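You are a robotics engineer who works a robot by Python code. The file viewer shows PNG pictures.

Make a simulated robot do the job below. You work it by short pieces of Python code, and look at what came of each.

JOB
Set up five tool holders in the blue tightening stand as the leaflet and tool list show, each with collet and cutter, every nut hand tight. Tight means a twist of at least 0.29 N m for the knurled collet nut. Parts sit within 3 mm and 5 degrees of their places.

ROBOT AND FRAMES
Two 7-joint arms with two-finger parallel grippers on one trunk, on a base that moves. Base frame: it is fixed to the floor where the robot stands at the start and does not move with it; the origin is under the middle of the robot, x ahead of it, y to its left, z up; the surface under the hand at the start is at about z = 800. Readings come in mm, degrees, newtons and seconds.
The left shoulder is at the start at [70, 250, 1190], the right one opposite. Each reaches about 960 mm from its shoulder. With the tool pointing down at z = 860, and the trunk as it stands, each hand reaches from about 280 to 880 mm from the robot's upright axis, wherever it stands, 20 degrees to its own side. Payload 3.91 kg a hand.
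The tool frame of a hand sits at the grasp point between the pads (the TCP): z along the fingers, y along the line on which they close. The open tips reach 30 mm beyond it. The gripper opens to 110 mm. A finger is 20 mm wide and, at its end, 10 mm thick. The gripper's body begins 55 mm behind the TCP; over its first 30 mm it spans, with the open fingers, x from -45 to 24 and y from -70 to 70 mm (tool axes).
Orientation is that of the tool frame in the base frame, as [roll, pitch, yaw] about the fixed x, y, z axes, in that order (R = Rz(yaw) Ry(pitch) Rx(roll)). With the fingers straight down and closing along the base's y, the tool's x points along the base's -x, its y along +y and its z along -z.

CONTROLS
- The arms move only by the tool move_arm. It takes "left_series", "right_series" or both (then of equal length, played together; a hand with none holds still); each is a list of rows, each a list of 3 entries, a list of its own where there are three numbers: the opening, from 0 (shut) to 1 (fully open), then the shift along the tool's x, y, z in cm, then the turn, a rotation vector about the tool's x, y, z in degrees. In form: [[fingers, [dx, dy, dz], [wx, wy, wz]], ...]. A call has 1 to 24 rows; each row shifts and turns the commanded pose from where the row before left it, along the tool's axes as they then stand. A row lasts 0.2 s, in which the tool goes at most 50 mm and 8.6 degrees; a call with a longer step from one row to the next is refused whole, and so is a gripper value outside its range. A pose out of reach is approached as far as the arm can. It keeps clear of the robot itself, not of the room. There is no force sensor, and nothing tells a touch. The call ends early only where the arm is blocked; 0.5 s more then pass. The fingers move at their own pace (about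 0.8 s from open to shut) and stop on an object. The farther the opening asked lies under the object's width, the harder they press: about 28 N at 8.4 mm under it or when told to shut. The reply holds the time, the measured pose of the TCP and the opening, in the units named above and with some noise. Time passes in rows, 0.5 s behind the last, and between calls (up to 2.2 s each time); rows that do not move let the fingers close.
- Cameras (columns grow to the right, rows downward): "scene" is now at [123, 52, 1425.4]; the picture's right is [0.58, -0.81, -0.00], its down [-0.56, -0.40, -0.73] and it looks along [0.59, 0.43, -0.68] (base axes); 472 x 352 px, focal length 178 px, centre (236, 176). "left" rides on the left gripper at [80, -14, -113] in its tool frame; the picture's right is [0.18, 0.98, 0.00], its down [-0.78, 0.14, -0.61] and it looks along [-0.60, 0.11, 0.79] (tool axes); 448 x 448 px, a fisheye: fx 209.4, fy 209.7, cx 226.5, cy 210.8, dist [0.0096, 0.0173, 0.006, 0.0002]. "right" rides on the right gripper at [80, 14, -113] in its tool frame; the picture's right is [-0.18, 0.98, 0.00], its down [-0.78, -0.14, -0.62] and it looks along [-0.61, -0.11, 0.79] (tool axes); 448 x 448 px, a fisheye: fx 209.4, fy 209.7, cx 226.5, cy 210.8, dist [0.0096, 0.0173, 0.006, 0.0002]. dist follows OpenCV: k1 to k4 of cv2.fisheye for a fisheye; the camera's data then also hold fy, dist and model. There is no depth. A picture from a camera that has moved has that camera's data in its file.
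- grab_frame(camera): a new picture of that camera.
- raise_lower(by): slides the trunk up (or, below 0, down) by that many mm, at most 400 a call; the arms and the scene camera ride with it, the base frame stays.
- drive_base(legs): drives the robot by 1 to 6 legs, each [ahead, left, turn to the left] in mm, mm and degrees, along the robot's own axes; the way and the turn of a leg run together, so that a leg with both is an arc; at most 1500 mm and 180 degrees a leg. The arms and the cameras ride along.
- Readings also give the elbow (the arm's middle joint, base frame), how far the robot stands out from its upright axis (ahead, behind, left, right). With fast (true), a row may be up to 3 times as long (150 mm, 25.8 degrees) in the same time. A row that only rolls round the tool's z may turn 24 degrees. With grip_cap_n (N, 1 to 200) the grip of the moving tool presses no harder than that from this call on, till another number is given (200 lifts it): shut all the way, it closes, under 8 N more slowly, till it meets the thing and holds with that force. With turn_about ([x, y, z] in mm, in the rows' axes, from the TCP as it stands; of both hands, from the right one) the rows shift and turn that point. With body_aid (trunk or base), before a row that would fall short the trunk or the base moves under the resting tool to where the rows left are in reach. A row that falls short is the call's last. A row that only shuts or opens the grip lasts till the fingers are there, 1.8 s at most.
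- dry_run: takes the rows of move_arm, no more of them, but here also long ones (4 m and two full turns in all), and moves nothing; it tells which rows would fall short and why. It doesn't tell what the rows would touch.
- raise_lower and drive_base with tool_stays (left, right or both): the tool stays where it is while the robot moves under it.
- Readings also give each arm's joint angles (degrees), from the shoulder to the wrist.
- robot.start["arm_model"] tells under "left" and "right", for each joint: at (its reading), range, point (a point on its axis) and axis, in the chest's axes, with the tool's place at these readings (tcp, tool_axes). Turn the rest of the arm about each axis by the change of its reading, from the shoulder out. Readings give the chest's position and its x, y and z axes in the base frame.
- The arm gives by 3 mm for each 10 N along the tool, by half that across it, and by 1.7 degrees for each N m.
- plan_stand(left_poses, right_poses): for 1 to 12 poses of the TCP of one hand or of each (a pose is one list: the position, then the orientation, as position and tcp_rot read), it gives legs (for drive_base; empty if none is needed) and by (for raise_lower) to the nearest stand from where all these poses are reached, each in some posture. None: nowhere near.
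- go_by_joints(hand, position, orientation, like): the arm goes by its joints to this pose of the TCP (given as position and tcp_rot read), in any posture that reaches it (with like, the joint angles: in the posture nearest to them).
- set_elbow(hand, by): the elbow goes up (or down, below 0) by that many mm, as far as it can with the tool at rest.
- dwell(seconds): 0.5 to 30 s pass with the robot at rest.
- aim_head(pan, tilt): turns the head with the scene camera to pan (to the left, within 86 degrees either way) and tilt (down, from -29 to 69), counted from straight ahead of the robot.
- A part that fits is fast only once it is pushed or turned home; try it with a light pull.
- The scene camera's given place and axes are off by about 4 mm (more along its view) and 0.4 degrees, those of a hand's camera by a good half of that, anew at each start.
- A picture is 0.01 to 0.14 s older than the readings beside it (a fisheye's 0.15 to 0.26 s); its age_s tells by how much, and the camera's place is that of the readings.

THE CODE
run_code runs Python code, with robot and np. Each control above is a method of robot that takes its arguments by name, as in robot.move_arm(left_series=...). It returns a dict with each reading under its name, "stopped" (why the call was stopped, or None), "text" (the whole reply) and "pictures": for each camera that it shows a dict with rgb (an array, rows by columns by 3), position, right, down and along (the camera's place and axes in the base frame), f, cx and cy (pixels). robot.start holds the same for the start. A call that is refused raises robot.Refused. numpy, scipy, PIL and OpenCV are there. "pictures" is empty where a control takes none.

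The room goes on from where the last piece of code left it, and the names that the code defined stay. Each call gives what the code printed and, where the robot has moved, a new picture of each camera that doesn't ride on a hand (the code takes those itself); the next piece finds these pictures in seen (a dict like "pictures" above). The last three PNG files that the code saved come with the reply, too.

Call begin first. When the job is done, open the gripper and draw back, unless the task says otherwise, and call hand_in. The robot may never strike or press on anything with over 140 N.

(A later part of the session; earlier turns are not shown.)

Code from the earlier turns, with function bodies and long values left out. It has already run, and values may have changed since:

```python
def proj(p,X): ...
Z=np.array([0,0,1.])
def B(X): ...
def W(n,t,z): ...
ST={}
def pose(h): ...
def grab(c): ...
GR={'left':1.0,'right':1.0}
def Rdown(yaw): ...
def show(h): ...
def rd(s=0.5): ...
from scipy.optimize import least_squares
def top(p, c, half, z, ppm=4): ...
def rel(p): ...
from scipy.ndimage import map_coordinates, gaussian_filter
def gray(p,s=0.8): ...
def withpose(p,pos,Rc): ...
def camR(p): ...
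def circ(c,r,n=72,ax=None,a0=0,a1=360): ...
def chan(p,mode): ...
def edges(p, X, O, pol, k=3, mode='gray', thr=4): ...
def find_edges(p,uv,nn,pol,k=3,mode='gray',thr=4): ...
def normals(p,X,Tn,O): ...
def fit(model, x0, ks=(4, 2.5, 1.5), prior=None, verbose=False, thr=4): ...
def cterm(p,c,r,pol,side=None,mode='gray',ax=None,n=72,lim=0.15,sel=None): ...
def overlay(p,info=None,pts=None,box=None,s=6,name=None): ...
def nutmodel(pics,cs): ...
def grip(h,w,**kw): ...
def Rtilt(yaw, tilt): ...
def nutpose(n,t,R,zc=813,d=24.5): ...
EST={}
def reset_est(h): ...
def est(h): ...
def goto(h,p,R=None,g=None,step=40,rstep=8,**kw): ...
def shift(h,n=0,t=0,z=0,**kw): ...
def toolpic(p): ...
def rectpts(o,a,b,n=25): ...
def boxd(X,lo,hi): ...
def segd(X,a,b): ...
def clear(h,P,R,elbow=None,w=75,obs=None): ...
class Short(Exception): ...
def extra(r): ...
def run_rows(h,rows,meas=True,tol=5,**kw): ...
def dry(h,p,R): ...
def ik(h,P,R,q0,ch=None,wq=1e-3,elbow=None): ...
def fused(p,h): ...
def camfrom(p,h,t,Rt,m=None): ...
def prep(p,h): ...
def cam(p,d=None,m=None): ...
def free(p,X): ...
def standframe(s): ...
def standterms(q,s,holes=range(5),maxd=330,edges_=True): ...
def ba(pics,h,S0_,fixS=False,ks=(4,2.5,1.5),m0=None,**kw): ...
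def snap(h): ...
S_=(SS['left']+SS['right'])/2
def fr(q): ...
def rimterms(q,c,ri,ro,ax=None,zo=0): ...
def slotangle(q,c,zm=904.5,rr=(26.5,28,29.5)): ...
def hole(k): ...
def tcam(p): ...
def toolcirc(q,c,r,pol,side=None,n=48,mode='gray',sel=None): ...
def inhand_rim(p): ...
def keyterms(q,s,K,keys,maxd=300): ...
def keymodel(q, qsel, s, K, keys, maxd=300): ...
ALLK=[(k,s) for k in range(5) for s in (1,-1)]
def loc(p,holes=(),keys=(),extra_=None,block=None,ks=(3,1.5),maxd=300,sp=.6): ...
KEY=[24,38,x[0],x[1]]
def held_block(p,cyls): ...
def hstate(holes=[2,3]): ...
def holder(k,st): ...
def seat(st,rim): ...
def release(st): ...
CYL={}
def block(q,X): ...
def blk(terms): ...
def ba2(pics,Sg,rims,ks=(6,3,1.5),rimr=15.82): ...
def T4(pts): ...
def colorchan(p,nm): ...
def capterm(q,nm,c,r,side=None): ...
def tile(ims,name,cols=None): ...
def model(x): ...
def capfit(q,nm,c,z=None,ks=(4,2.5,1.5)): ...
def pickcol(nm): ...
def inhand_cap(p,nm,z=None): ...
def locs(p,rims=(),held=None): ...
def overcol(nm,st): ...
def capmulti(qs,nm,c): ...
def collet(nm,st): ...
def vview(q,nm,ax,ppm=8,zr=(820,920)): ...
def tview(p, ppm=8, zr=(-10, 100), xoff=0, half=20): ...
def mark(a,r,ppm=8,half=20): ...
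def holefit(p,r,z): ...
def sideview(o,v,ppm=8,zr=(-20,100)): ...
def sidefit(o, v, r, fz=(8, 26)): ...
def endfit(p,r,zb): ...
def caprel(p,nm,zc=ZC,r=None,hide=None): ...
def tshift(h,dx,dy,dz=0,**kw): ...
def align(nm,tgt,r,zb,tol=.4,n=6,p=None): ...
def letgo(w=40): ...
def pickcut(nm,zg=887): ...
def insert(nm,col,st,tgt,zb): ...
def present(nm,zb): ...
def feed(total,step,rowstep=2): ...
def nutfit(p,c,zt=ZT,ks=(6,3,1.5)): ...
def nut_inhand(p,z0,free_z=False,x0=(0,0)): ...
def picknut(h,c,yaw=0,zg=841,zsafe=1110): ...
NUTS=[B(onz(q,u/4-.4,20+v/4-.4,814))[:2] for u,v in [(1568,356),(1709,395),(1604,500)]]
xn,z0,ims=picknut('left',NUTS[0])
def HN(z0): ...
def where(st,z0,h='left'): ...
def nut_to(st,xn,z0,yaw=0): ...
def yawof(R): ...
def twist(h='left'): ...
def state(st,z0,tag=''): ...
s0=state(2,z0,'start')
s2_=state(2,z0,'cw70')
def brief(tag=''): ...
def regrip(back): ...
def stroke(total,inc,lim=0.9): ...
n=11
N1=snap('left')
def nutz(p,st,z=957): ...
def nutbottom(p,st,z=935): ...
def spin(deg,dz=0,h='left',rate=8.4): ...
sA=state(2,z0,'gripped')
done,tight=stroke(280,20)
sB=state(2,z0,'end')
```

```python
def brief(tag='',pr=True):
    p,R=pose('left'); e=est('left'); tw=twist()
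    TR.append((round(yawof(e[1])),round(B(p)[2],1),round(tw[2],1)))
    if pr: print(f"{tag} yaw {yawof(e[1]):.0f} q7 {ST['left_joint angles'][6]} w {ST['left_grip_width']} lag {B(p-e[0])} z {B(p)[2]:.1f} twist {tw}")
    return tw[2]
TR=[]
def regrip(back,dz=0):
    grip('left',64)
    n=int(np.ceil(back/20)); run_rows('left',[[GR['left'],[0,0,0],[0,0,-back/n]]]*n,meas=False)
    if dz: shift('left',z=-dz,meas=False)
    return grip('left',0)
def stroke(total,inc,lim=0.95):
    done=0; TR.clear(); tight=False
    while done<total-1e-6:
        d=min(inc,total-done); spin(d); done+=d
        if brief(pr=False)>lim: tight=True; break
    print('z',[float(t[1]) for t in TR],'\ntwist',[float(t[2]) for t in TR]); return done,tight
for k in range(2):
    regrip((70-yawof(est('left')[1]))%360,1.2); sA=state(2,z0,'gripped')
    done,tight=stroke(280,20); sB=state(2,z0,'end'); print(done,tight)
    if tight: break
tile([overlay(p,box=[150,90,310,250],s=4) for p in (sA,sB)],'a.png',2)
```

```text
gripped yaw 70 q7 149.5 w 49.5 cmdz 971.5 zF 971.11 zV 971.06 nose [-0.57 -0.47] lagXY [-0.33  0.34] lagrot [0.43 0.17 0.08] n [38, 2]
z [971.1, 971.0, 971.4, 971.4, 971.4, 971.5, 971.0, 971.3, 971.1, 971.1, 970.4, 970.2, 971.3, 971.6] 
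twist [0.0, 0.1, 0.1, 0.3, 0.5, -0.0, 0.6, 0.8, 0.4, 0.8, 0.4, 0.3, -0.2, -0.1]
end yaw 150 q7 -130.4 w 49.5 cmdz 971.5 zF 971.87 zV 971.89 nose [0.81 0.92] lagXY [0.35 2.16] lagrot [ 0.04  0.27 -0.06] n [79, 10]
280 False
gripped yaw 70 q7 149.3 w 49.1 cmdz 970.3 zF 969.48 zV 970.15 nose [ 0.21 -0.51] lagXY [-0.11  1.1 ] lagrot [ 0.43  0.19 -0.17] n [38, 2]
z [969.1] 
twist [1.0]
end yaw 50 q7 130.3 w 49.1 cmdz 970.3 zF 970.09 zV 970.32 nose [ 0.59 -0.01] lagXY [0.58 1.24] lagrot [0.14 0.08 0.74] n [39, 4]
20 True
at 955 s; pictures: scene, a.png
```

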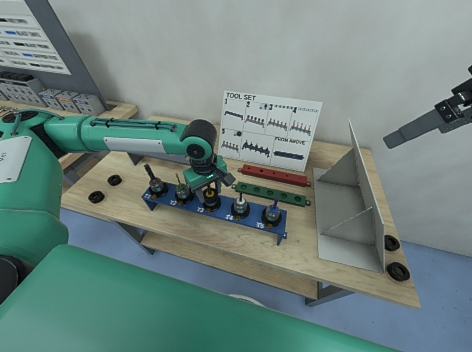

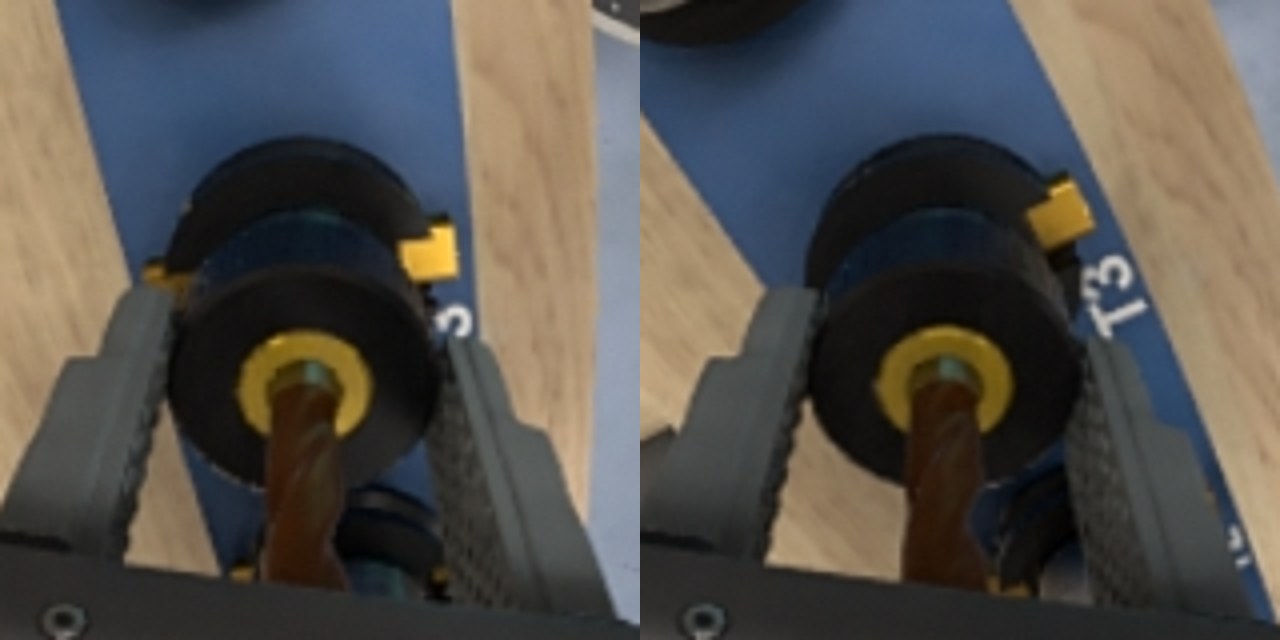

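```python
def imgrot(pa,pb,st):
    # turn of the hand about the vertical from picture a to b (deg, clockwise +), from the bench and stand around
    qa=cam(pa); c=hole(st)
    g=np.array([W(c[0]+a,c[1]+b,S_[3]) for a in np.arange(-46,46,1.5) for b in np.arange(-230,230,1.5)])
    uv=proj(qa,g); ok=free(qa,g)&free(cam(pb),g)&~block(qa,g)&(np.hypot(uv[:,0]-224,uv[:,1]-224)<235)&(uv.min(1)>6)&(uv.max(1)<440)&(np.linalg.norm(B(g)[:,:2]-c,axis=1)>42)
    g=g[ok]; Ga,Gb=gray(pa),gray(pb); uv=proj(qa,g); I0=map_coordinates(Ga,[uv[:,1],uv[:,0]],order=1)
    def f(x):
        uv=proj(cam(pa,np.r_[x[:3],0,0,x[3]]),g); return map_coordinates(Gb,[uv[:,1],uv[:,0]],order=1)*x[4]-I0
    s=least_squares(f,[0,0,0,0,1],loss='soft_l1',f_scale=4,x_scale=[1,1,1,.3,.01],diff_step=None); return -s.x[3],s.x[:3]
def quick(h='left'):
    p=grab(h); p['tcp']=pose(h); p['w']=ST[h+'_grip_width']; p['est']=est(h); return prep(p,h)
def torque_test(st,deg=8):
    spin(deg); a=quick(); t1=twist()[2]; q1=ST['left_joint angles'][6]
    b=snap('left'); t2=twist()[2]
    grip('left',58); c=snap('left'); t3=twist()[2]
    ra,da=imgrot(c,a,st); rb,db=imgrot(c,b,st)
    print(f'twist read {t1:.2f} {t2:.2f} open {t3:.2f} | pictures: lag {-ra:.2f} then {-rb:.2f} deg -> {-ra/1.7:.2f} N m',da)
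    return -ra/1.7
torque_test(2,16)
grip('left',0); torque_test(2,8)
grip('left',0); torque_test(2,3)
```

```text
twist read 0.10 -0.10 open 0.10 | pictures: lag 1.36 then 0.07 deg -> 0.80 N m [ 0.96 -0.76 -0.72]
twist read 0.60 0.50 open -0.00 | pictures: lag 1.33 then 0.60 deg -> 0.78 N m [ 1.07 -0.04 -0.26]
twist read 0.80 0.70 open -0.40 | pictures: lag 2.98 then 1.07 deg -> 1.75 N m [ 0.69 -0.2  -0.14]
at 964 s; pictures: scene
```

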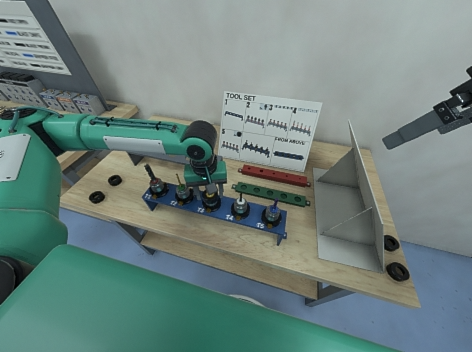

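```python
def snug(st,steps=(2,1.5,1.5,1.5)):
    grip('left',0); tw=[]
    for d in steps: spin(d); tw.append(round(float(twist()[2]),2))
    b=snap('left'); tw.append(round(float(twist()[2]),2)); grip('left',66); c=snap('left'); tw.append(round(float(twist()[2]),2))
    rb,db=imgrot(c,b,st); print('twist readings',tw,f'| pictures: steady lag {-rb:.2f} deg -> {-rb/1.7:.2f} N m'); return -rb/1.7
def finish(st):
    y=yawof(est('left')[1]); 
    if ST['left_joint angles'][6]<-60 and y>0: y-=360
    n=max(1,int(np.ceil(abs(y)/20))); run_rows('left',[[GR['left'],[0,0,0],[0,0,y/n]]]*n,meas=False)
    p=snap('left'); locs(p,[],[(26,15,45)]); p['mask']=prep(dict(p),'left')['mask']; z=nutz(p,st,954.5)[0]; print('nut top',z)
    shift('left',z=1100-B(est('left')[0])[2],step=20); CYL[st].append((27,930,957)); return p
TQ={}
TQ[2]=snug(2); p=finish(2); show('left')
tile([overlay(p,box=[150,90,310,250],s=4),overlay(snap('left'),box=[150,60,310,220],s=4)],'a.png')
```

```text
twist readings [0.4, 0.4, 0.4, 0.2, 0.1, -0.2] | pictures: steady lag 0.50 deg -> 0.30 N m
nut top [954.34  -0.01   0.03]
left B [ 529.58  262.61 1100.6 ] rot [ 179.9   -0.1 -162.5] w 66.2 q [97.8, 49.9, -81.9, 128.6, 102.7, -97.7, 79.7] elbowB [ 437.44  621.84 1237.6 ]
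at 971 s; pictures: scene, a.png
```

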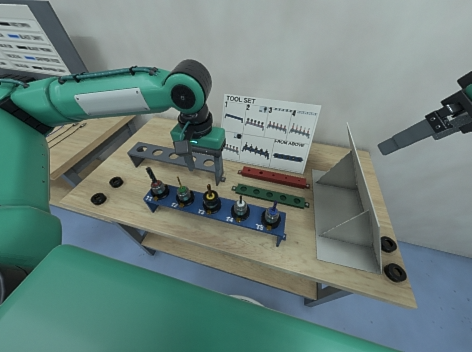

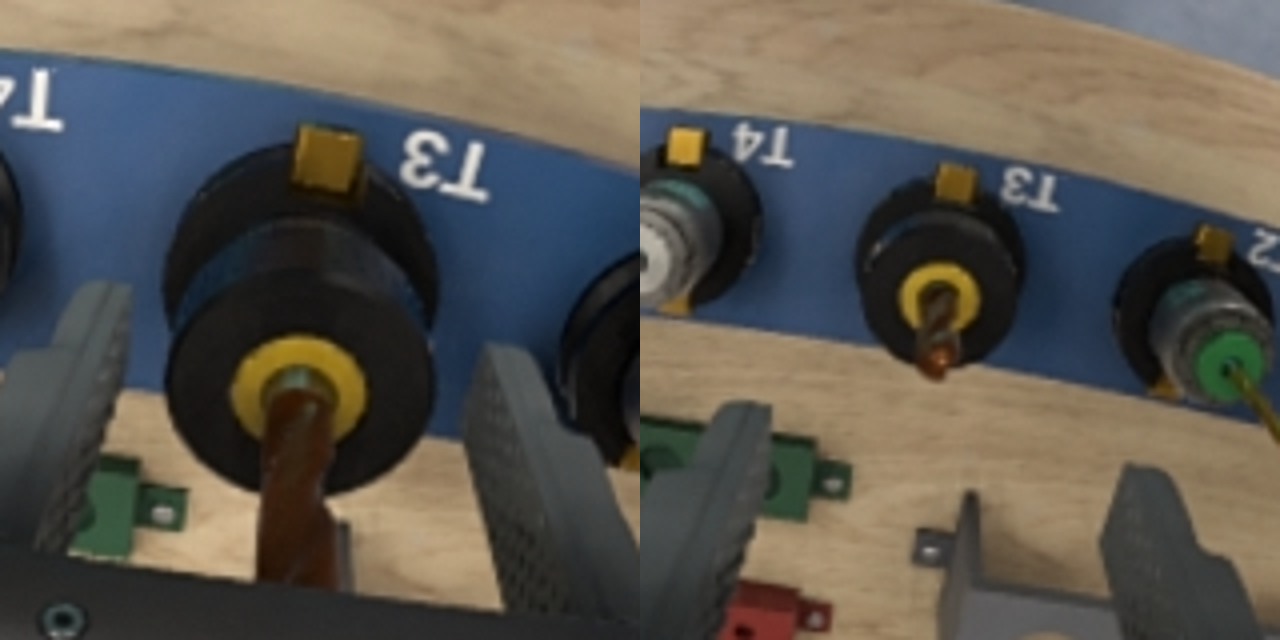

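```python
def start_nut(st,xn,z0):
    ims=nut_to(st,xn,z0)
    zc=961.2+z0; e=B(est('left')[0])[2]
    ps,ok=feed(e-zc-3,(e-zc-3)/3)
    assert ok,'resisted early'
    p2,ok=feed(5,2.5); s0=state(st,z0,'on thread')
    y0=150-ST['left_joint angles'][6]
    spin(-y0); s1=state(st,z0,'back')
    shift('left',z=-0.8,meas=False)
    stroke(280,35); s2=state(st,z0,'cw')
    shift('left',z=3.5,step=2,meas=False); s3=state(st,z0,'pull'); shift('left',z=-3.5,step=2,meas=False)
    return y0,ims+[overlay(p,box=[150,70,310,240],s=4) for p in (s0,s1,s2,s3)]
goto('left',W(530,400,1110),Rdown(0))
xn,z0,ims=picknut('left',NUTS[1],zg=841.5)
y0,ims=start_nut(1,xn,z0); tile(ims,'a.png',3)
```

```text
nut [484.08 749.46  24.62] 0.14478715941785958 [43, 29] d [0.57 3.04]
  in hand [-0.2  -0.33] 17.179054076326224 0.2888776100652681 [19, 19]
  held 49.6 [-0.4  0.1] 0.14906304448532096
  lifted [-0.47  0.  ] 0.14782265931603356 free z [-0.6   0.04 17.41]
tcp [ 529.75  363.38 1072.41] nose in tool [ -1.5   -2.25 125.41] [-0.02  0.07  0.    0.01  0.   -0.  ] 0.02026359503751874 [0, 2]
tcp [530.2  361.79 999.69] nose in tool [-1.18 -0.57 52.69] [-0.27  0.06  0.27  0.06  0.01  0.01] 0.12718006499962253 [62, 8]
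tcp [530.38 361.65 999.4 ] nose in tool [-1.   -0.45 52.41] [-0.21 -0.02  0.28  0.07  0.01  0.03] 0.14381796069848105 [63, 8]
tcp [530.67 360.62 999.04] nose in tool [-0.7   0.58 52.05] [ 0.22 -0.68  0.63  0.1   0.    0.06] 0.15716212897793153 [62, 8]
tcp [531.67 361.75 998.75] nose in tool [ 0.22 -0.59 51.75] [-0.61 -0.43  0.71  0.08  0.05  0.06] 0.15062125749301095 [62, 8]
  cmd z 993.1 lag [-0.68  0.25 -0.8 ] rot [179.9, 0.1, -162.6]
  cmd z 987.2 lag [-0.55  1.41  0.39] rot [179.9, 0.1, -162.6]
  cmd z 981.4 lag [-1.03  0.83  0.22] rot [179.9, 0.1, -162.6]
  cmd z 978.9 lag [-0.06  0.66 -0.85] rot [-179.9, 0.3, -162.7]
  cmd z 976.4 lag [-0.21  0.64  1.49] rot [-180.0, 0.1, -162.6]
on thread yaw -0 q7 63.3 w 49.6 cmdz 976.4 zF 977.87 zV 979.09 nose [-0.3   0.23] lagXY [-0.33  0.61] lagrot [-0.1  -0.    0.02] n [64, 8]
back yaw 87 q7 149.4 w 49.5 cmdz 976.4 zF 976.93 zV 977.33 nose [-1.11  0.35] lagXY [ 0.26 -0.22] lagrot [-0.04 -0.02 -0.41] n [35, 1]
z [976.5, 977.3, 976.9, 976.0, 975.9, 976.3, 976.2, 975.5] 
twist [0.1, -0.1, -0.3, -0.2, 0.3, -0.2, -0.0, -0.3]
cw yaw 167 q7 -129.9 w 49.5 cmdz 975.6 zF 975.32 zV 976.06 nose [-0.88 -0.48] lagXY [0.68 0.32] lagrot [ 0.09 -0.17 -0.25] n [61, 10]
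pull yaw 167 q7 -129.8 w 49.5 cmdz 979.1 zF 975.41 zV 976.17 nose [-0.51 -0.06] lagXY [0.42 0.87] lagrot [ 0.11 -0.19 -0.32] n [62, 10]
at 1021 s; pictures: scene, a.png
```

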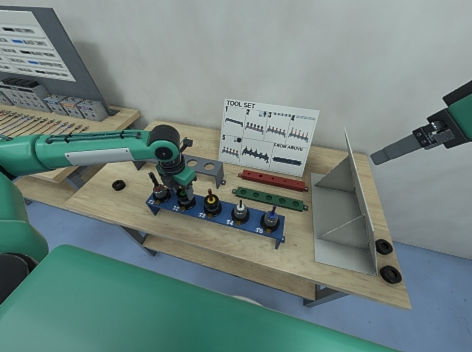

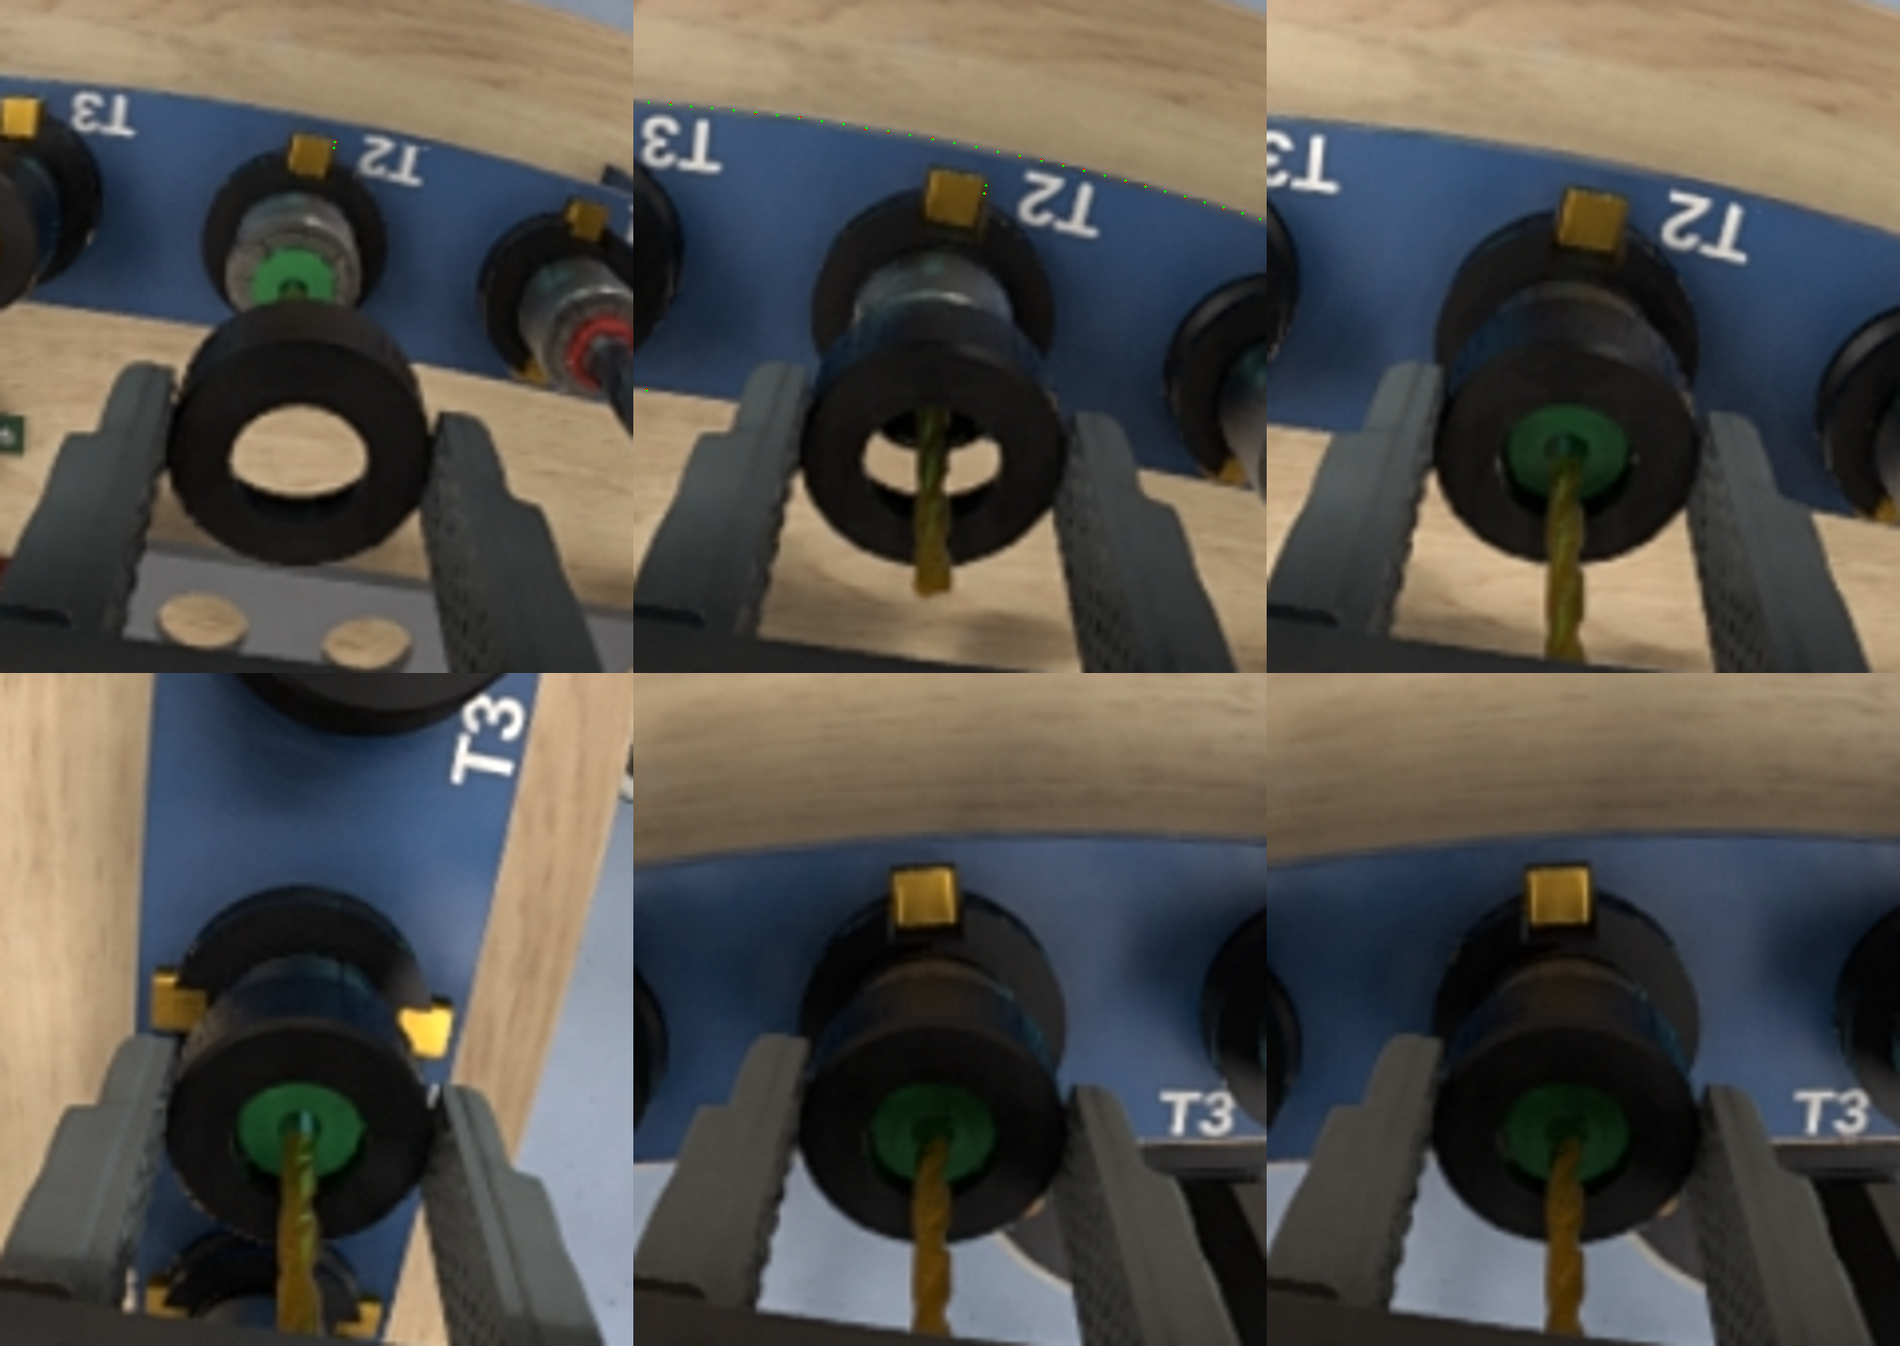

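```python
def roll_open(deg):
    if abs(deg)<.5: return
    n=int(np.ceil(abs(deg)/20)); run_rows('left',[[GR['left'],[0,0,0],[0,0,deg/n]]]*n,meas=False)
def measure_nut(st,zg):
    p=snap('left'); t,Rt=locs(p,[],[(26,15,45)]); p['mask']=prep(dict(p),'left')['mask']; z=nutz(p,st,zg)[0][0]
    return p,z,B(t)
def run_down(st,y0,zg,z0,ycur,nmax=7):
    zs=[]
    for k in range(nmax):
        grip('left',66); roll_open(ycur)   # back to yaw 0
        p,z,t=measure_nut(st,zg); zs.append(round(float(z),2)); d=hole(st)-t[:2]+[-.3,0]; print(f'nut top {z:.2f} tcp {t} d {d}')
        if len(zs)>1 and zs[-2]-zs[-1]<0.6 and z<955.2: return zs,p
        assert abs(z-zg)<2 and np.abs(d).max()<3
        shift('left',n=.6*d[0],t=.6*d[1],z=z+z0-.5-t[2],meas=False)
        roll_open(-y0); w=grip('left',0); assert 47<w<51
        done,_=stroke(280,70 if z>955.7 else 35,lim=3); ycur=y0-done; zg=max(z-1.17,954.3)
    return zs,p
zs,p=run_down(1,y0,959.3,17.3,y0-280); print(zs)
tile([overlay(p,box=[150,90,310,250],s=4)],'a.png')
```

```text
nut top 959.32 tcp [530.79 360.39 976.22] d [0.44 0.94]
z [974.5, 974.2, 973.9, 975.4] 
twist [-0.2, -0.3, -0.3, -0.3]
nut top 958.32 tcp [530.7  360.14 975.82] d [0.54 1.19]
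z [974.2, 974.0, 973.4, 974.3] 
twist [-0.4, -0.2, -0.4, -0.4]
nut top 958.03 tcp [531.55 361.43 973.85] d [-0.31 -0.1 ]
z [975.8, 975.5, 975.5, 975.3] 
twist [-0.1, -0.4, -0.3, -0.2]
nut top 956.70 tcp [532.15 361.8  975.96] d [-0.91 -0.46]
z [972.7, 972.7, 972.6, 972.6] 
twist [-0.4, -0.6, -0.3, -0.5]
nut top 954.75 tcp [531.16 361.41 972.9 ] d [ 0.07 -0.08]
z [970.9, 971.2, 971.1, 970.5, 970.8, 972.5, 971.5, 971.0] 
twist [-0.2, 0.1, 0.7, 0.5, -0.2, 0.2, 0.1, -0.2]
nut top 954.47 tcp [530.46 361.86 972.71] d [ 0.77 -0.53]
[959.32, 958.32, 958.03, 956.7, 954.75, 954.47]
at 1107 s; pictures: scene, a.png
```

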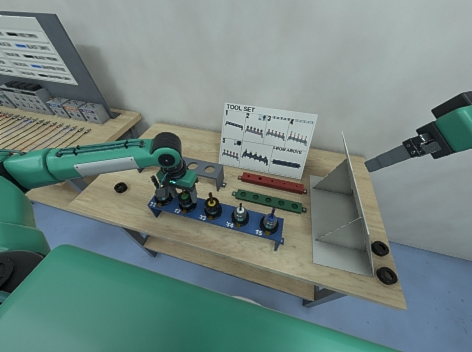

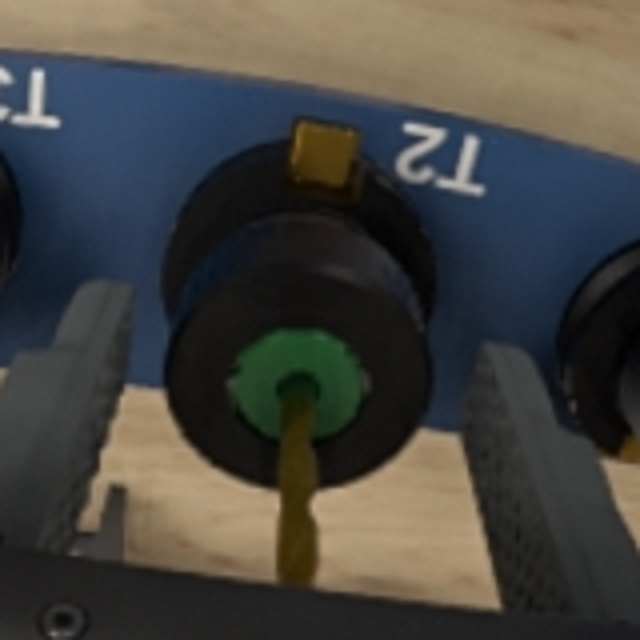

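```python
def tq(st,deg):
    grip('left',0); spin(deg); t1=twist()[2]
    b=snap('left'); t2=twist()[2]
    grip('left',60); c=snap('left'); t3=twist()[2]
    rb,db=imgrot(c,b,st)
    print(f'turn {deg}: read {t1:.1f} {t2:.1f} open {t3:.1f} | pictures: steady lag {-rb:.2f} deg -> {-rb/1.7:.2f} N m',db); return -rb/1.7
roll_open(-20)
TQ[1]=[tq(1,d) for d in (1,2,3,3,4,6,3)]
```

```text
turn 1: read 0.2 0.2 open -0.5 | pictures: steady lag 0.55 deg -> 0.32 N m [ 0.38 -0.98 -0.06]
turn 2: read -0.0 -0.0 open -0.6 | pictures: steady lag 0.55 deg -> 0.32 N m [ 0.5  -0.79 -0.09]
turn 3: read 0.4 -0.0 open -0.6 | pictures: steady lag 0.60 deg -> 0.35 N m [ 0.62 -0.32  0.71]
turn 3: read 0.7 0.4 open -0.6 | pictures: steady lag 1.05 deg -> 0.62 N m [ 1.31 -0.26 -0.08]
turn 4: read 0.7 0.3 open -0.2 | pictures: steady lag 0.62 deg -> 0.36 N m [-0.13  0.24 -0.21]
turn 6: read 0.1 -0.0 open -0.6 | pictures: steady lag 0.51 deg -> 0.30 N m [-0.07  0.19 -0.22]
turn 3: read 0.2 0.2 open -0.3 | pictures: steady lag 0.50 deg -> 0.29 N m [-0.07  0.16 -0.23]
at 1129 s; pictures: scene
```

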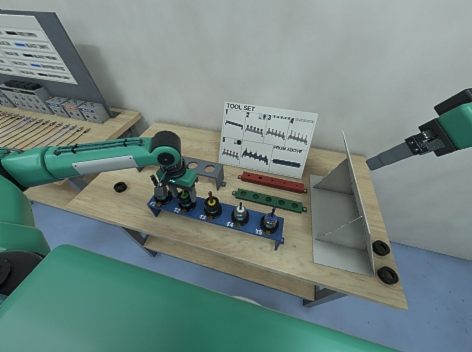

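```python
grip('left',66); p=finish(1)
goto('left',W(540,560,1110),Rdown(0))
xn,z0,ims=picknut('left',NUTS[2],yaw=-30,zg=843.3)
print(z0); tile(ims,'b.png')
```

```text
nut top [954.46  -0.01   0.  ]
nut [578.56 741.65  24.73] 0.13657959259691307 [44, 28] d [-0.36  4.86]
  in hand [ 1.27 -1.23] 19.097795986094866 0.4353974791892195 [19, 19]
  in hand [-0.08 -0.84] 18.973023143367186 0.3054245072772309 [19, 19]
  held 49.0 [-0.08 -0.06] 0.44481708341870557
  lifted [-0.08 -0.03] 0.44808194681671065 free z [-0.8   0.07 20.39]
18.973023143367186
at 1145 s; pictures: scene, b.png
```

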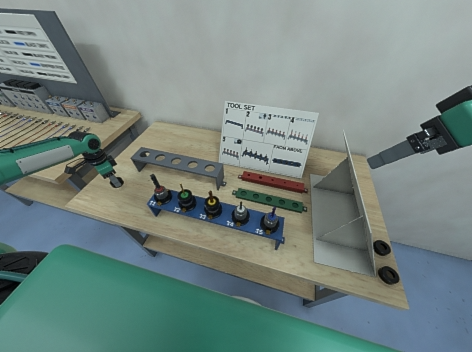

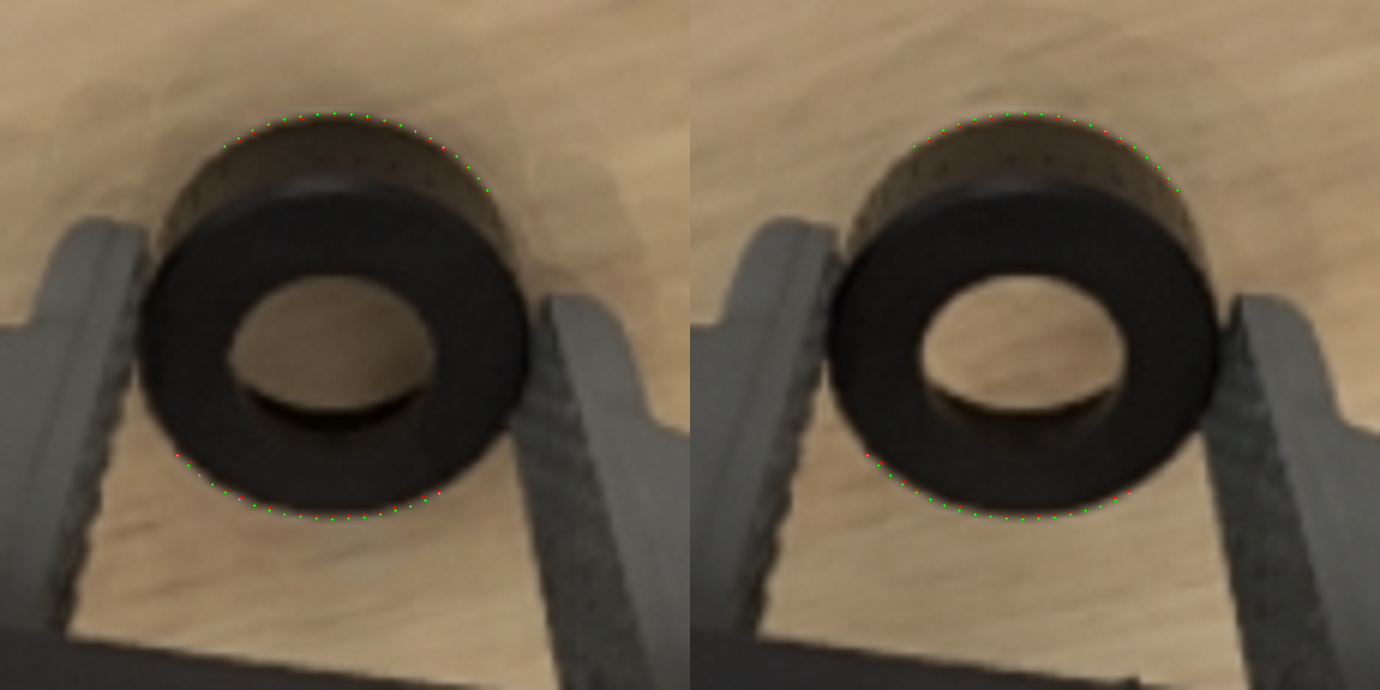

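```python
z0=19.9; xn=np.array([-.55,0.03])
y0,ims=start_nut(0,xn,z0); tile(ims,'a.png',3); print(y0)
```

```text
tcp [ 532.23  462.66 1071.71] nose in tool [  0.47  -1.39 124.71] [-0.12  0.46 -0.03  0.04  0.02 -0.02] 0.22101557535417796 [4, 2]
tcp [ 530.93  461.9  1002.17] nose in tool [-1.2  -0.66 55.18] [-0.56 -0.47 -0.1   0.07  0.01 -0.02] 0.13895371272306065 [50, 6]
tcp [ 531.42  461.21 1002.48] nose in tool [-0.77  0.13 55.48] [-0.4  -0.65  0.3   0.02  0.01 -0.11] 0.1579380221994026 [49, 6]
  cmd z 996.3 lag [-0.88  0.61 -0.18] rot [-179.9, 0.3, -162.4]
  cmd z 990.2 lag [0.58 0.2  0.78] rot [-179.9, 0.3, -162.4]
  cmd z 984.1 lag [-0.86  2.02  0.14] rot [-179.9, 0.3, -162.4]
  cmd z 981.6 lag [-0.18  1.65  0.19] rot [179.8, 0.3, -162.4]
  cmd z 979.1 lag [-0.15  1.63  2.59] rot [179.8, 0.3, -162.4]
  resisted
on thread yaw 0 q7 46.1 w 49.0 cmdz 979.1 zF 981.69 zV 981.79 nose [-0.8  -0.15] lagXY [-0.12  1.  ] lagrot [0.27 0.04 0.06] n [53, 6]
back yaw 104 q7 149.5 w 49.6 cmdz 979.1 zF 980.09 zV 980.54 nose [ 0.13 -0.25] lagXY [0.41 1.02] lagrot [-0.09  0.18 -0.38] n [33, 4]
z [980.2, 980.1, 979.7, 979.5, 979.4, 979.2, 978.0, 977.8] 
twist [0.3, 0.1, -0.2, -0.1, 0.1, 0.0, -0.3, -0.4]
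cw yaw -176 q7 -130.2 w 49.6 cmdz 978.3 zF 978.50 zV 978.56 nose [ 0.18 -0.42] lagXY [0.49 0.59] lagrot [-0.18 -0.22 -0.35] n [42, 6]
pull yaw -176 q7 -130.2 w 49.6 cmdz 981.8 zF 978.51 zV 978.63 nose [ 0.26 -0.4 ] lagXY [0.41 0.61] lagrot [-0.17 -0.21 -0.36] n [42, 6]
103.9
at 1181 s; pictures: scene, a.png
```

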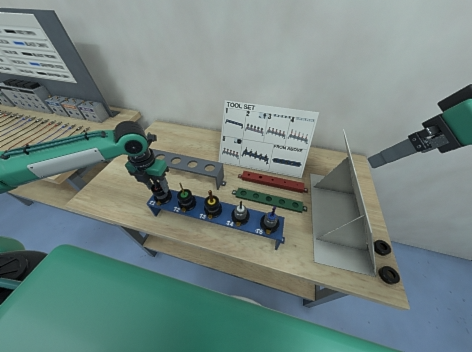

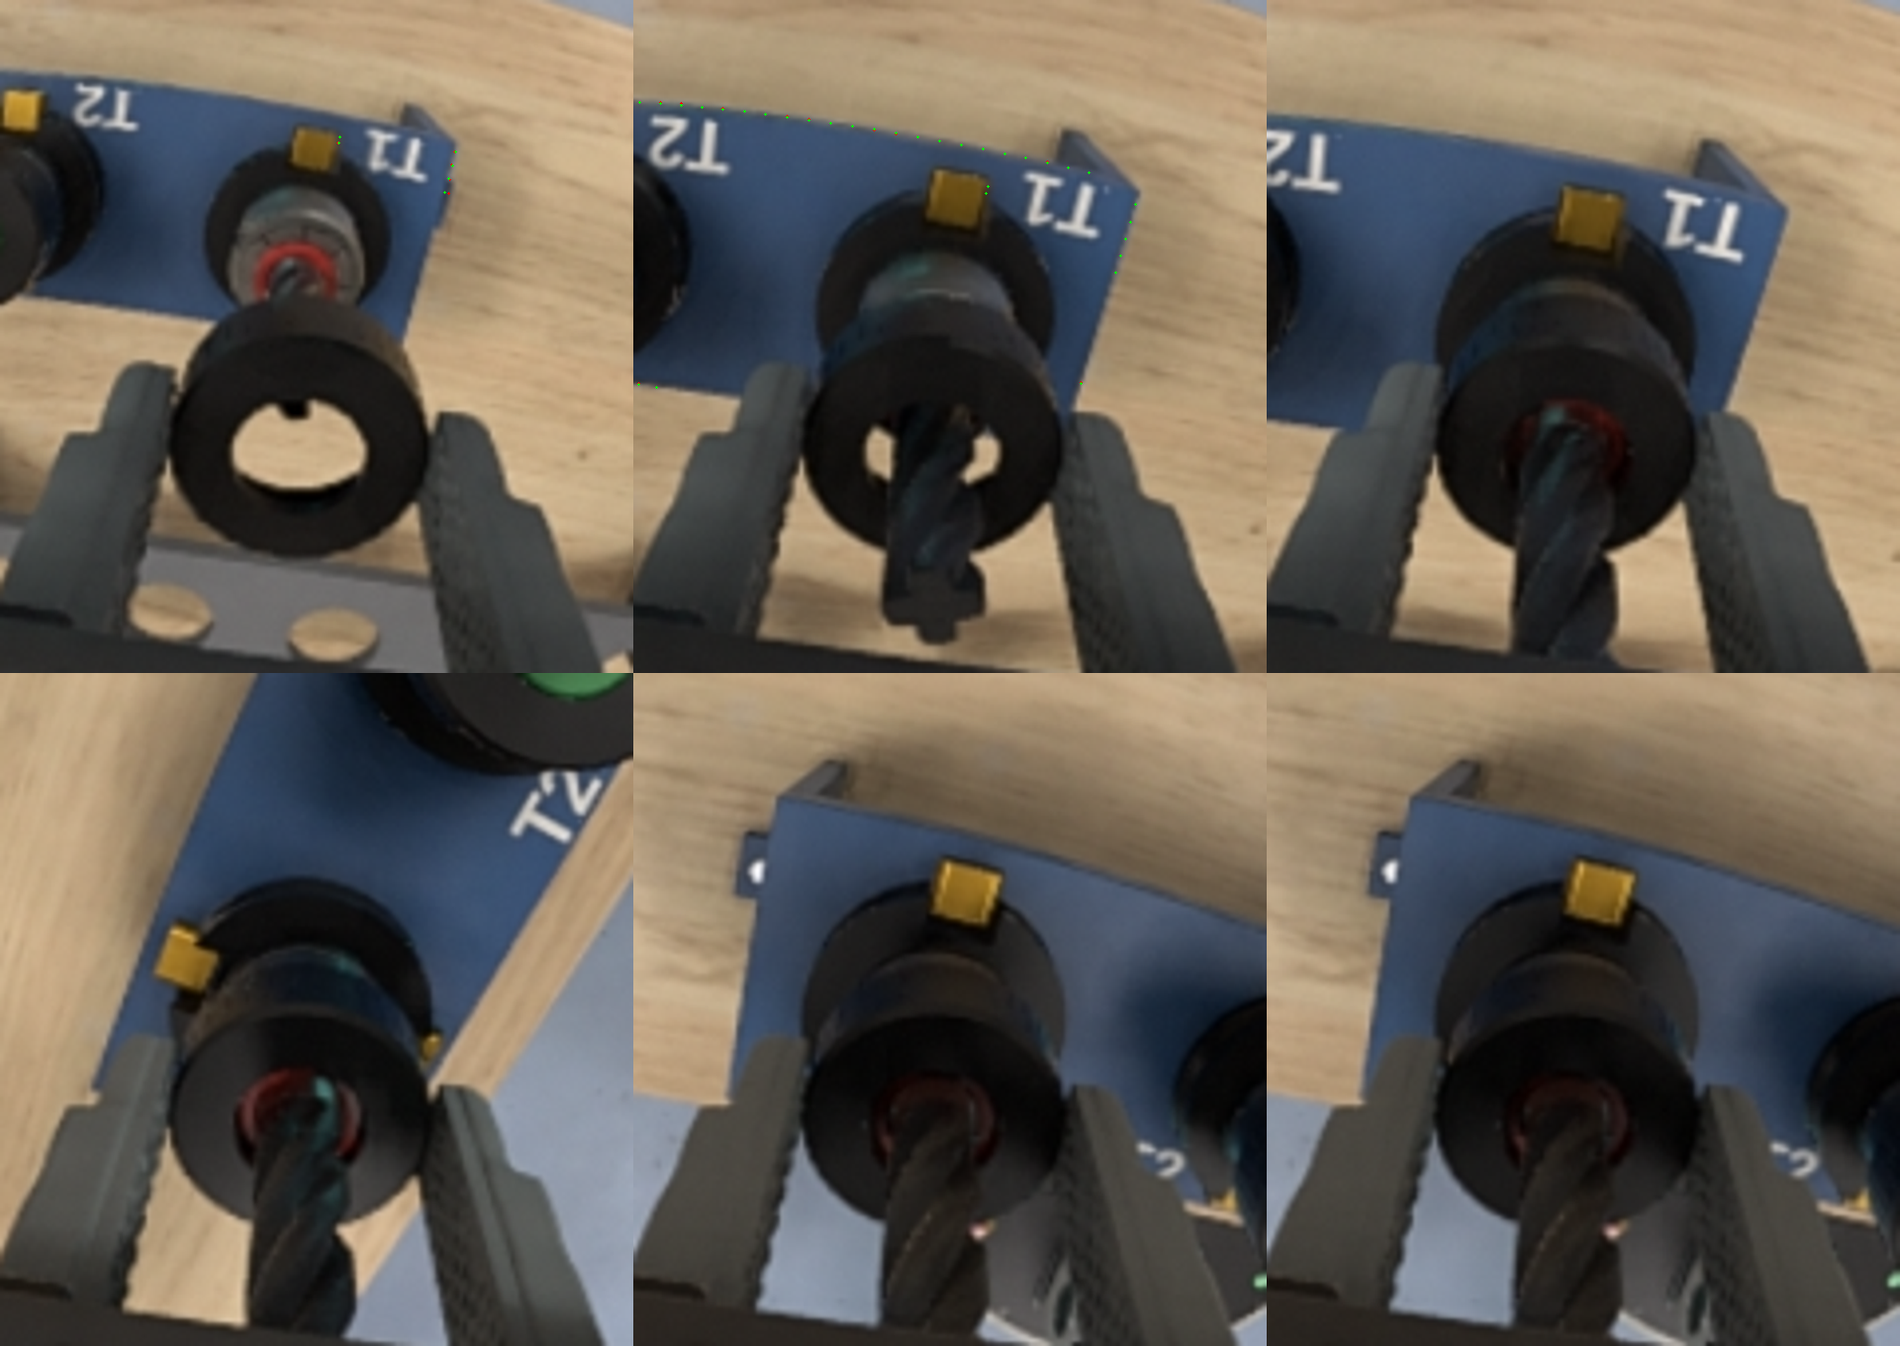

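```python
zs,p=run_down(0,y0,959.2,19.0,y0-280); print(zs)
roll_open(-20); TQ[0]=[tq(0,d) for d in (3,3,2,3,3)]
tile([overlay(p,box=[150,90,310,250],s=4)],'a.png')
```

```text
nut top 959.36 tcp [531.36 461.49 978.57] d [ 0.83 -0.16]
z [977.6, 977.2, 976.5, 976.1] 
twist [-0.1, 0.0, 0.2, -0.1]
nut top 957.89 tcp [531.92 461.   978.19] d [0.28 0.33]
z [976.0, 975.4, 975.1, 974.0] 
twist [0.2, 0.0, 0.2, -0.3]
nut top 956.97 tcp [531.25 460.9  976.89] d [0.95 0.43]
z [974.2, 973.2, 972.9, 972.7] 
twist [-0.5, -0.4, -0.5, -0.1]
nut top 956.41 tcp [531.99 461.36 975.05] d [ 0.21 -0.03]
z [974.6, 974.0, 973.7, 973.5] 
twist [-0.4, -0.2, -0.2, -0.3]
nut top 954.78 tcp [531.99 461.08 974.82] d [0.21 0.25]
z [972.2, 972.9, 972.9, 973.6, 974.1, 974.2, 972.5, 972.3] 
twist [-0.3, 0.4, 0.7, 0.1, 0.2, 0.7, -0.1, 0.9]
nut top 954.55 tcp [531.8  461.93 973.66] d [ 0.4 -0.6]
[959.36, 957.89, 956.97, 956.41, 954.78, 954.55]
turn 3: read 0.3 0.3 open -0.3 | pictures: steady lag 0.53 deg -> 0.31 N m [ 0.15 -0.13 -0.22]
turn 3: read 0.5 0.6 open -0.1 | pictures: steady lag 0.53 deg -> 0.31 N m [ 0.62 -0.95 -0.08]
turn 2: read 0.3 0.2 open -0.3 | pictures: steady lag 0.56 deg -> 0.33 N m [ 0.32 -0.12 -0.23]
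turn 3: read -0.2 -0.2 open -0.2 | pictures: steady lag 0.01 deg -> 0.00 N m [ 0.06 -0.06 -0.15]
turn 3: read 0.8 0.6 open -0.1 | pictures: steady lag 0.63 deg -> 0.37 N m [ 0.   -0.08 -0.11]
at 1280 s; pictures: scene, a.png
```

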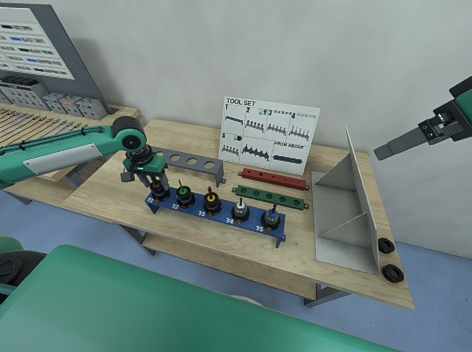

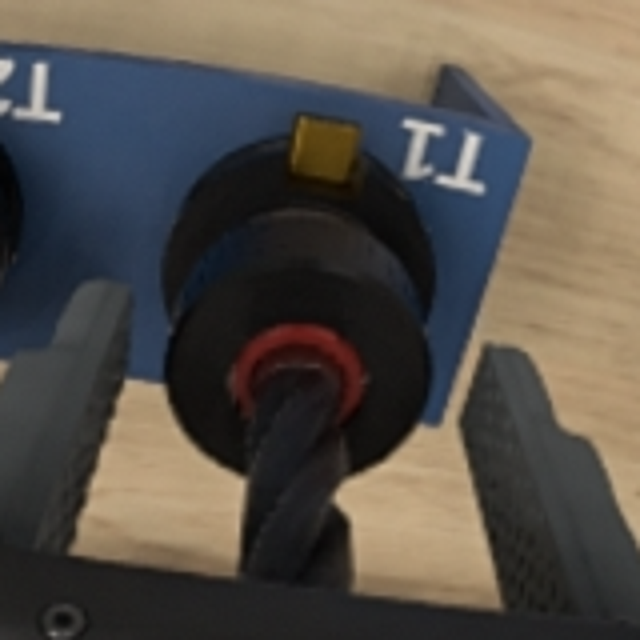

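```python
grip('left',66); p=finish(0)
goto('left',W(500,640,1180),Rdown(0)); show('left')
rd(); reset_est('right')
SR=[]
goto('right',W(540,0,1180),Rdown(10))
for (n,t,z,yaw) in [(540,110,1085,0),(570,60,1070,0),(520,130,1080,50),(530,110,1080,-60),(500,110,1080,-130),(540,110,1080,-40)]:
    goto('right',W(n,t,z),Rdown(yaw)); SR.append(snap('right')); show('right')
def ba3(pics,Sg):
    n=len(pics); cache={}
    def model(x):
        out=[]; s=np.r_[x[:4],Sg[4:]]
        for i,p in enumerate(pics):
            q=cam(p,x[4+6*i:10+6*i]); tt=standterms(q,s,holes=[],maxd=400)+keymodel(q,q,s,KEY,ALLK,maxd=400)
            if i not in cache: cache[i]=[~block(q,t_[1]) for t_ in tt]
            out+=[(a,X,Tn,O,ss&cb,pol,m) for (a,X,Tn,O,ss,pol,m),cb in zip(tt,cache[i])]
        return out
    sig=np.tile([.45,.45,.45,.06,.06,.06],n)
    return fit(model,np.r_[Sg[:4],np.zeros(6*n)],ks=(4,2,1.5),prior=lambda x:x[4:]/sig*.25,thr=8)
x,info=ba3(SR,S_); print(x[:4],S_[:4],info['rms'],info['n']); print(x[4:].reshape(-1,6))
S_L=S_.copy(); S_R=np.r_[x[:4],S_[4:]]
goto('right',W(500,-60,1170),Rdown(30)); show('right')
goto('right',W(520,-345,1150),Rdown(60)); show('right')
P1=snap('right'); tile([overlay(SR[0],info,box=[0,20,448,260],s=2),overlay(P1,box=[0,20,448,260],s=2)],'a.png')
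```

```text
nut top [954.32  -0.01   0.  ]
left B [ 498.3   640.61 1183.  ] rot [ 179.8    0.  -162.8] w 65.8 q [73.1, 94.2, -50.4, 110.0, 99.1, -110.8, 17.2] elbowB [ 161.88  724.24 1241.4 ]
right B [ 537.67  111.69 1083.8 ] rot [-179.8    0.1 -162.4] w 109.9 q [110.1, 14.1, -101.9, 112.5, -74.4, 76.8, -85.3] elbowB [ 549.   -249.12 1354.4 ]
right B [ 570.51   58.55 1068.5 ] rot [-179.9    0.1 -162.4] w 109.9 q [108.3, 21.8, -104.0, 113.4, -77.1, 77.2, -91.9] elbowB [ 536.51 -305.36 1340.2 ]
right B [ 520.33  129.53 1080.  ] rot [-179.9   -0.1 -112.7] w 109.9 q [106.4, 11.7, -97.9, 112.8, -76.9, 79.9, -130.8] elbowB [ 553.42 -237.41 1334.2 ]
right B [ 530.39  110.21 1079.9 ] rot [180.    0.1 137.5] w 109.9 q [115.8, 12.8, -107.6, 113.9, -70.6, 70.3, -25.9] elbowB [ 532.03 -244.08 1388.  ]
right B [ 500.09  108.23 1080.9 ] rot [-179.9    0.3   67.5] w 109.9 q [125.1, 9.3, -114.2, 118.0, -63.8, 60.9, 44.5] elbowB [ 504.76 -220.49 1445.1 ]
right B [ 539.43  110.29 1080.5 ] rot [-179.7    0.1  157.5] w 109.9 q [112.9, 13.5, -105.2, 112.5, -72.4, 73.4, -46.2] elbowB [ 538.04 -252.27 1370.7 ]
[531.66 261.22  -0.65 895.75] [530.57 261.34  -0.55 896.63] 0.1516534191852499 [92, 8, 84, 6, 70, 4, 72, 6, 81, 10, 91, 6]
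[[-0.14 -0.01  0.06  0.02 -0.01  0.02]
 [-0.03 -0.58  0.06 -0.03 -0.    0.01]
 [ 0.26  0.58  1.14  0.03 -0.03  0.01]
 [ 0.06 -0.19 -0.55  0.02  0.01  0.  ]
 [ 0.31  0.12 -0.07  0.06 -0.02 -0.06]
 [-0.58  0.08 -0.17  0.05  0.04  0.02]]
right B [ 499.13  -59.76 1171.6 ] rot [-180.     0.  -132.8] w 109.9 q [116.0, 42.6, -93.2, 129.2, -66.2, 89.2, -123.6] elbowB [ 451.88 -432.08 1359.8 ]
['right hand out of reach, approached as far as the arm can: row 6 (row 6: joint 7 at its end (1 is at the shoulder); short by 18.0 mm and 2.0 degrees)']
right B [ 514.51 -257.74 1157.9 ] rot [-179.8   -0.3 -112. ] w 109.9 q [103.4, 73.4, -81.9, 129.0, -73.6, 103.9, -172.3] elbowB [ 304.13 -552.84 1255.7 ]
Traceback (most recent call last):
  File "code104", line 23, in <module>
    goto('right',W(520,-345,1150),Rdown(60)); show('right')
    ~~~~^^^^^^^^^^^^^^^^^^^^^^^^^^^^^^^^^^^^
  File "code24", line 32, in goto
    return run_rows(h,rows,**kw)
  File "code27", line 17, in run_rows
    reset_est(h); show(h); raise Short(f"{r['stopped']} off by {B(dp)} {np.degrees(dr)}")
                           ^^^^^^^^^^^^^^^^^^^^^^^^^^^^^^^^^^^^^^^^^^^^^^^^^^^^^^^^^^^^^^
Short: None off by [-5.49 87.26  7.9 ] [0.17 0.32 9.5 ]
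at 1309 s; pictures: scene
```

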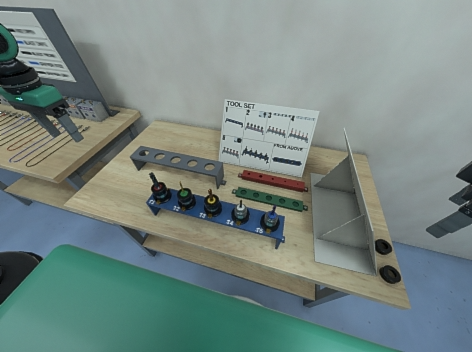

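```python
goto('right',W(530,-300,1165),Rdown(-40)); goto('right',W(540,-345,1165),Rdown(-150)); show('right')
goto('right',W(540,-345,1165),Rdown(-268)); show('right')
goto('right',W(545,-350,980),Rdown(-268),step=25); show('right')
P1=snap('right'); q=cam(P1)
tile([overlay(P1,box=[0,20,448,260],s=2),top(q,(545,-340),(120,80),823,2)],'a.png')
for c in [(500,-342),(590,-342)]:
    x,info=nutfit(P1,c,ks=(9,5,3,1.5)); print(x,info['rms'],info['n'])
```

```text
right B [ 539.14 -344.89 1164.4 ] rot [-179.7   -0.1   47.7] w 109.9 q [107.3, 80.4, -86.4, 119.6, -76.6, 106.1, 11.3] elbowB [ 257.7  -566.09 1248.5 ]
right B [ 540.88 -344.38 1165.7 ] rot [180.    0.3 -70.5] w 109.9 q [109.6, 80.3, -88.7, 119.5, -76.5, 105.8, 129.5] elbowB [ 259.38 -564.42 1249.4 ]
right B [ 544.26 -349.96  980.2 ] rot [180.    0.3 -70.6] w 109.9 q [89.6, 82.7, -97.7, 121.8, -94.2, 82.8, 127.6] elbowB [ 248.81 -571.68 1215.6 ]
[ 500.35 -342.69   24.62] 0.14430081234452255 [42, 30]
[ 590.38 -342.29   24.6 ] 0.15122264508914493 [42, 30]
at 1324 s; pictures: scene, a.png
```

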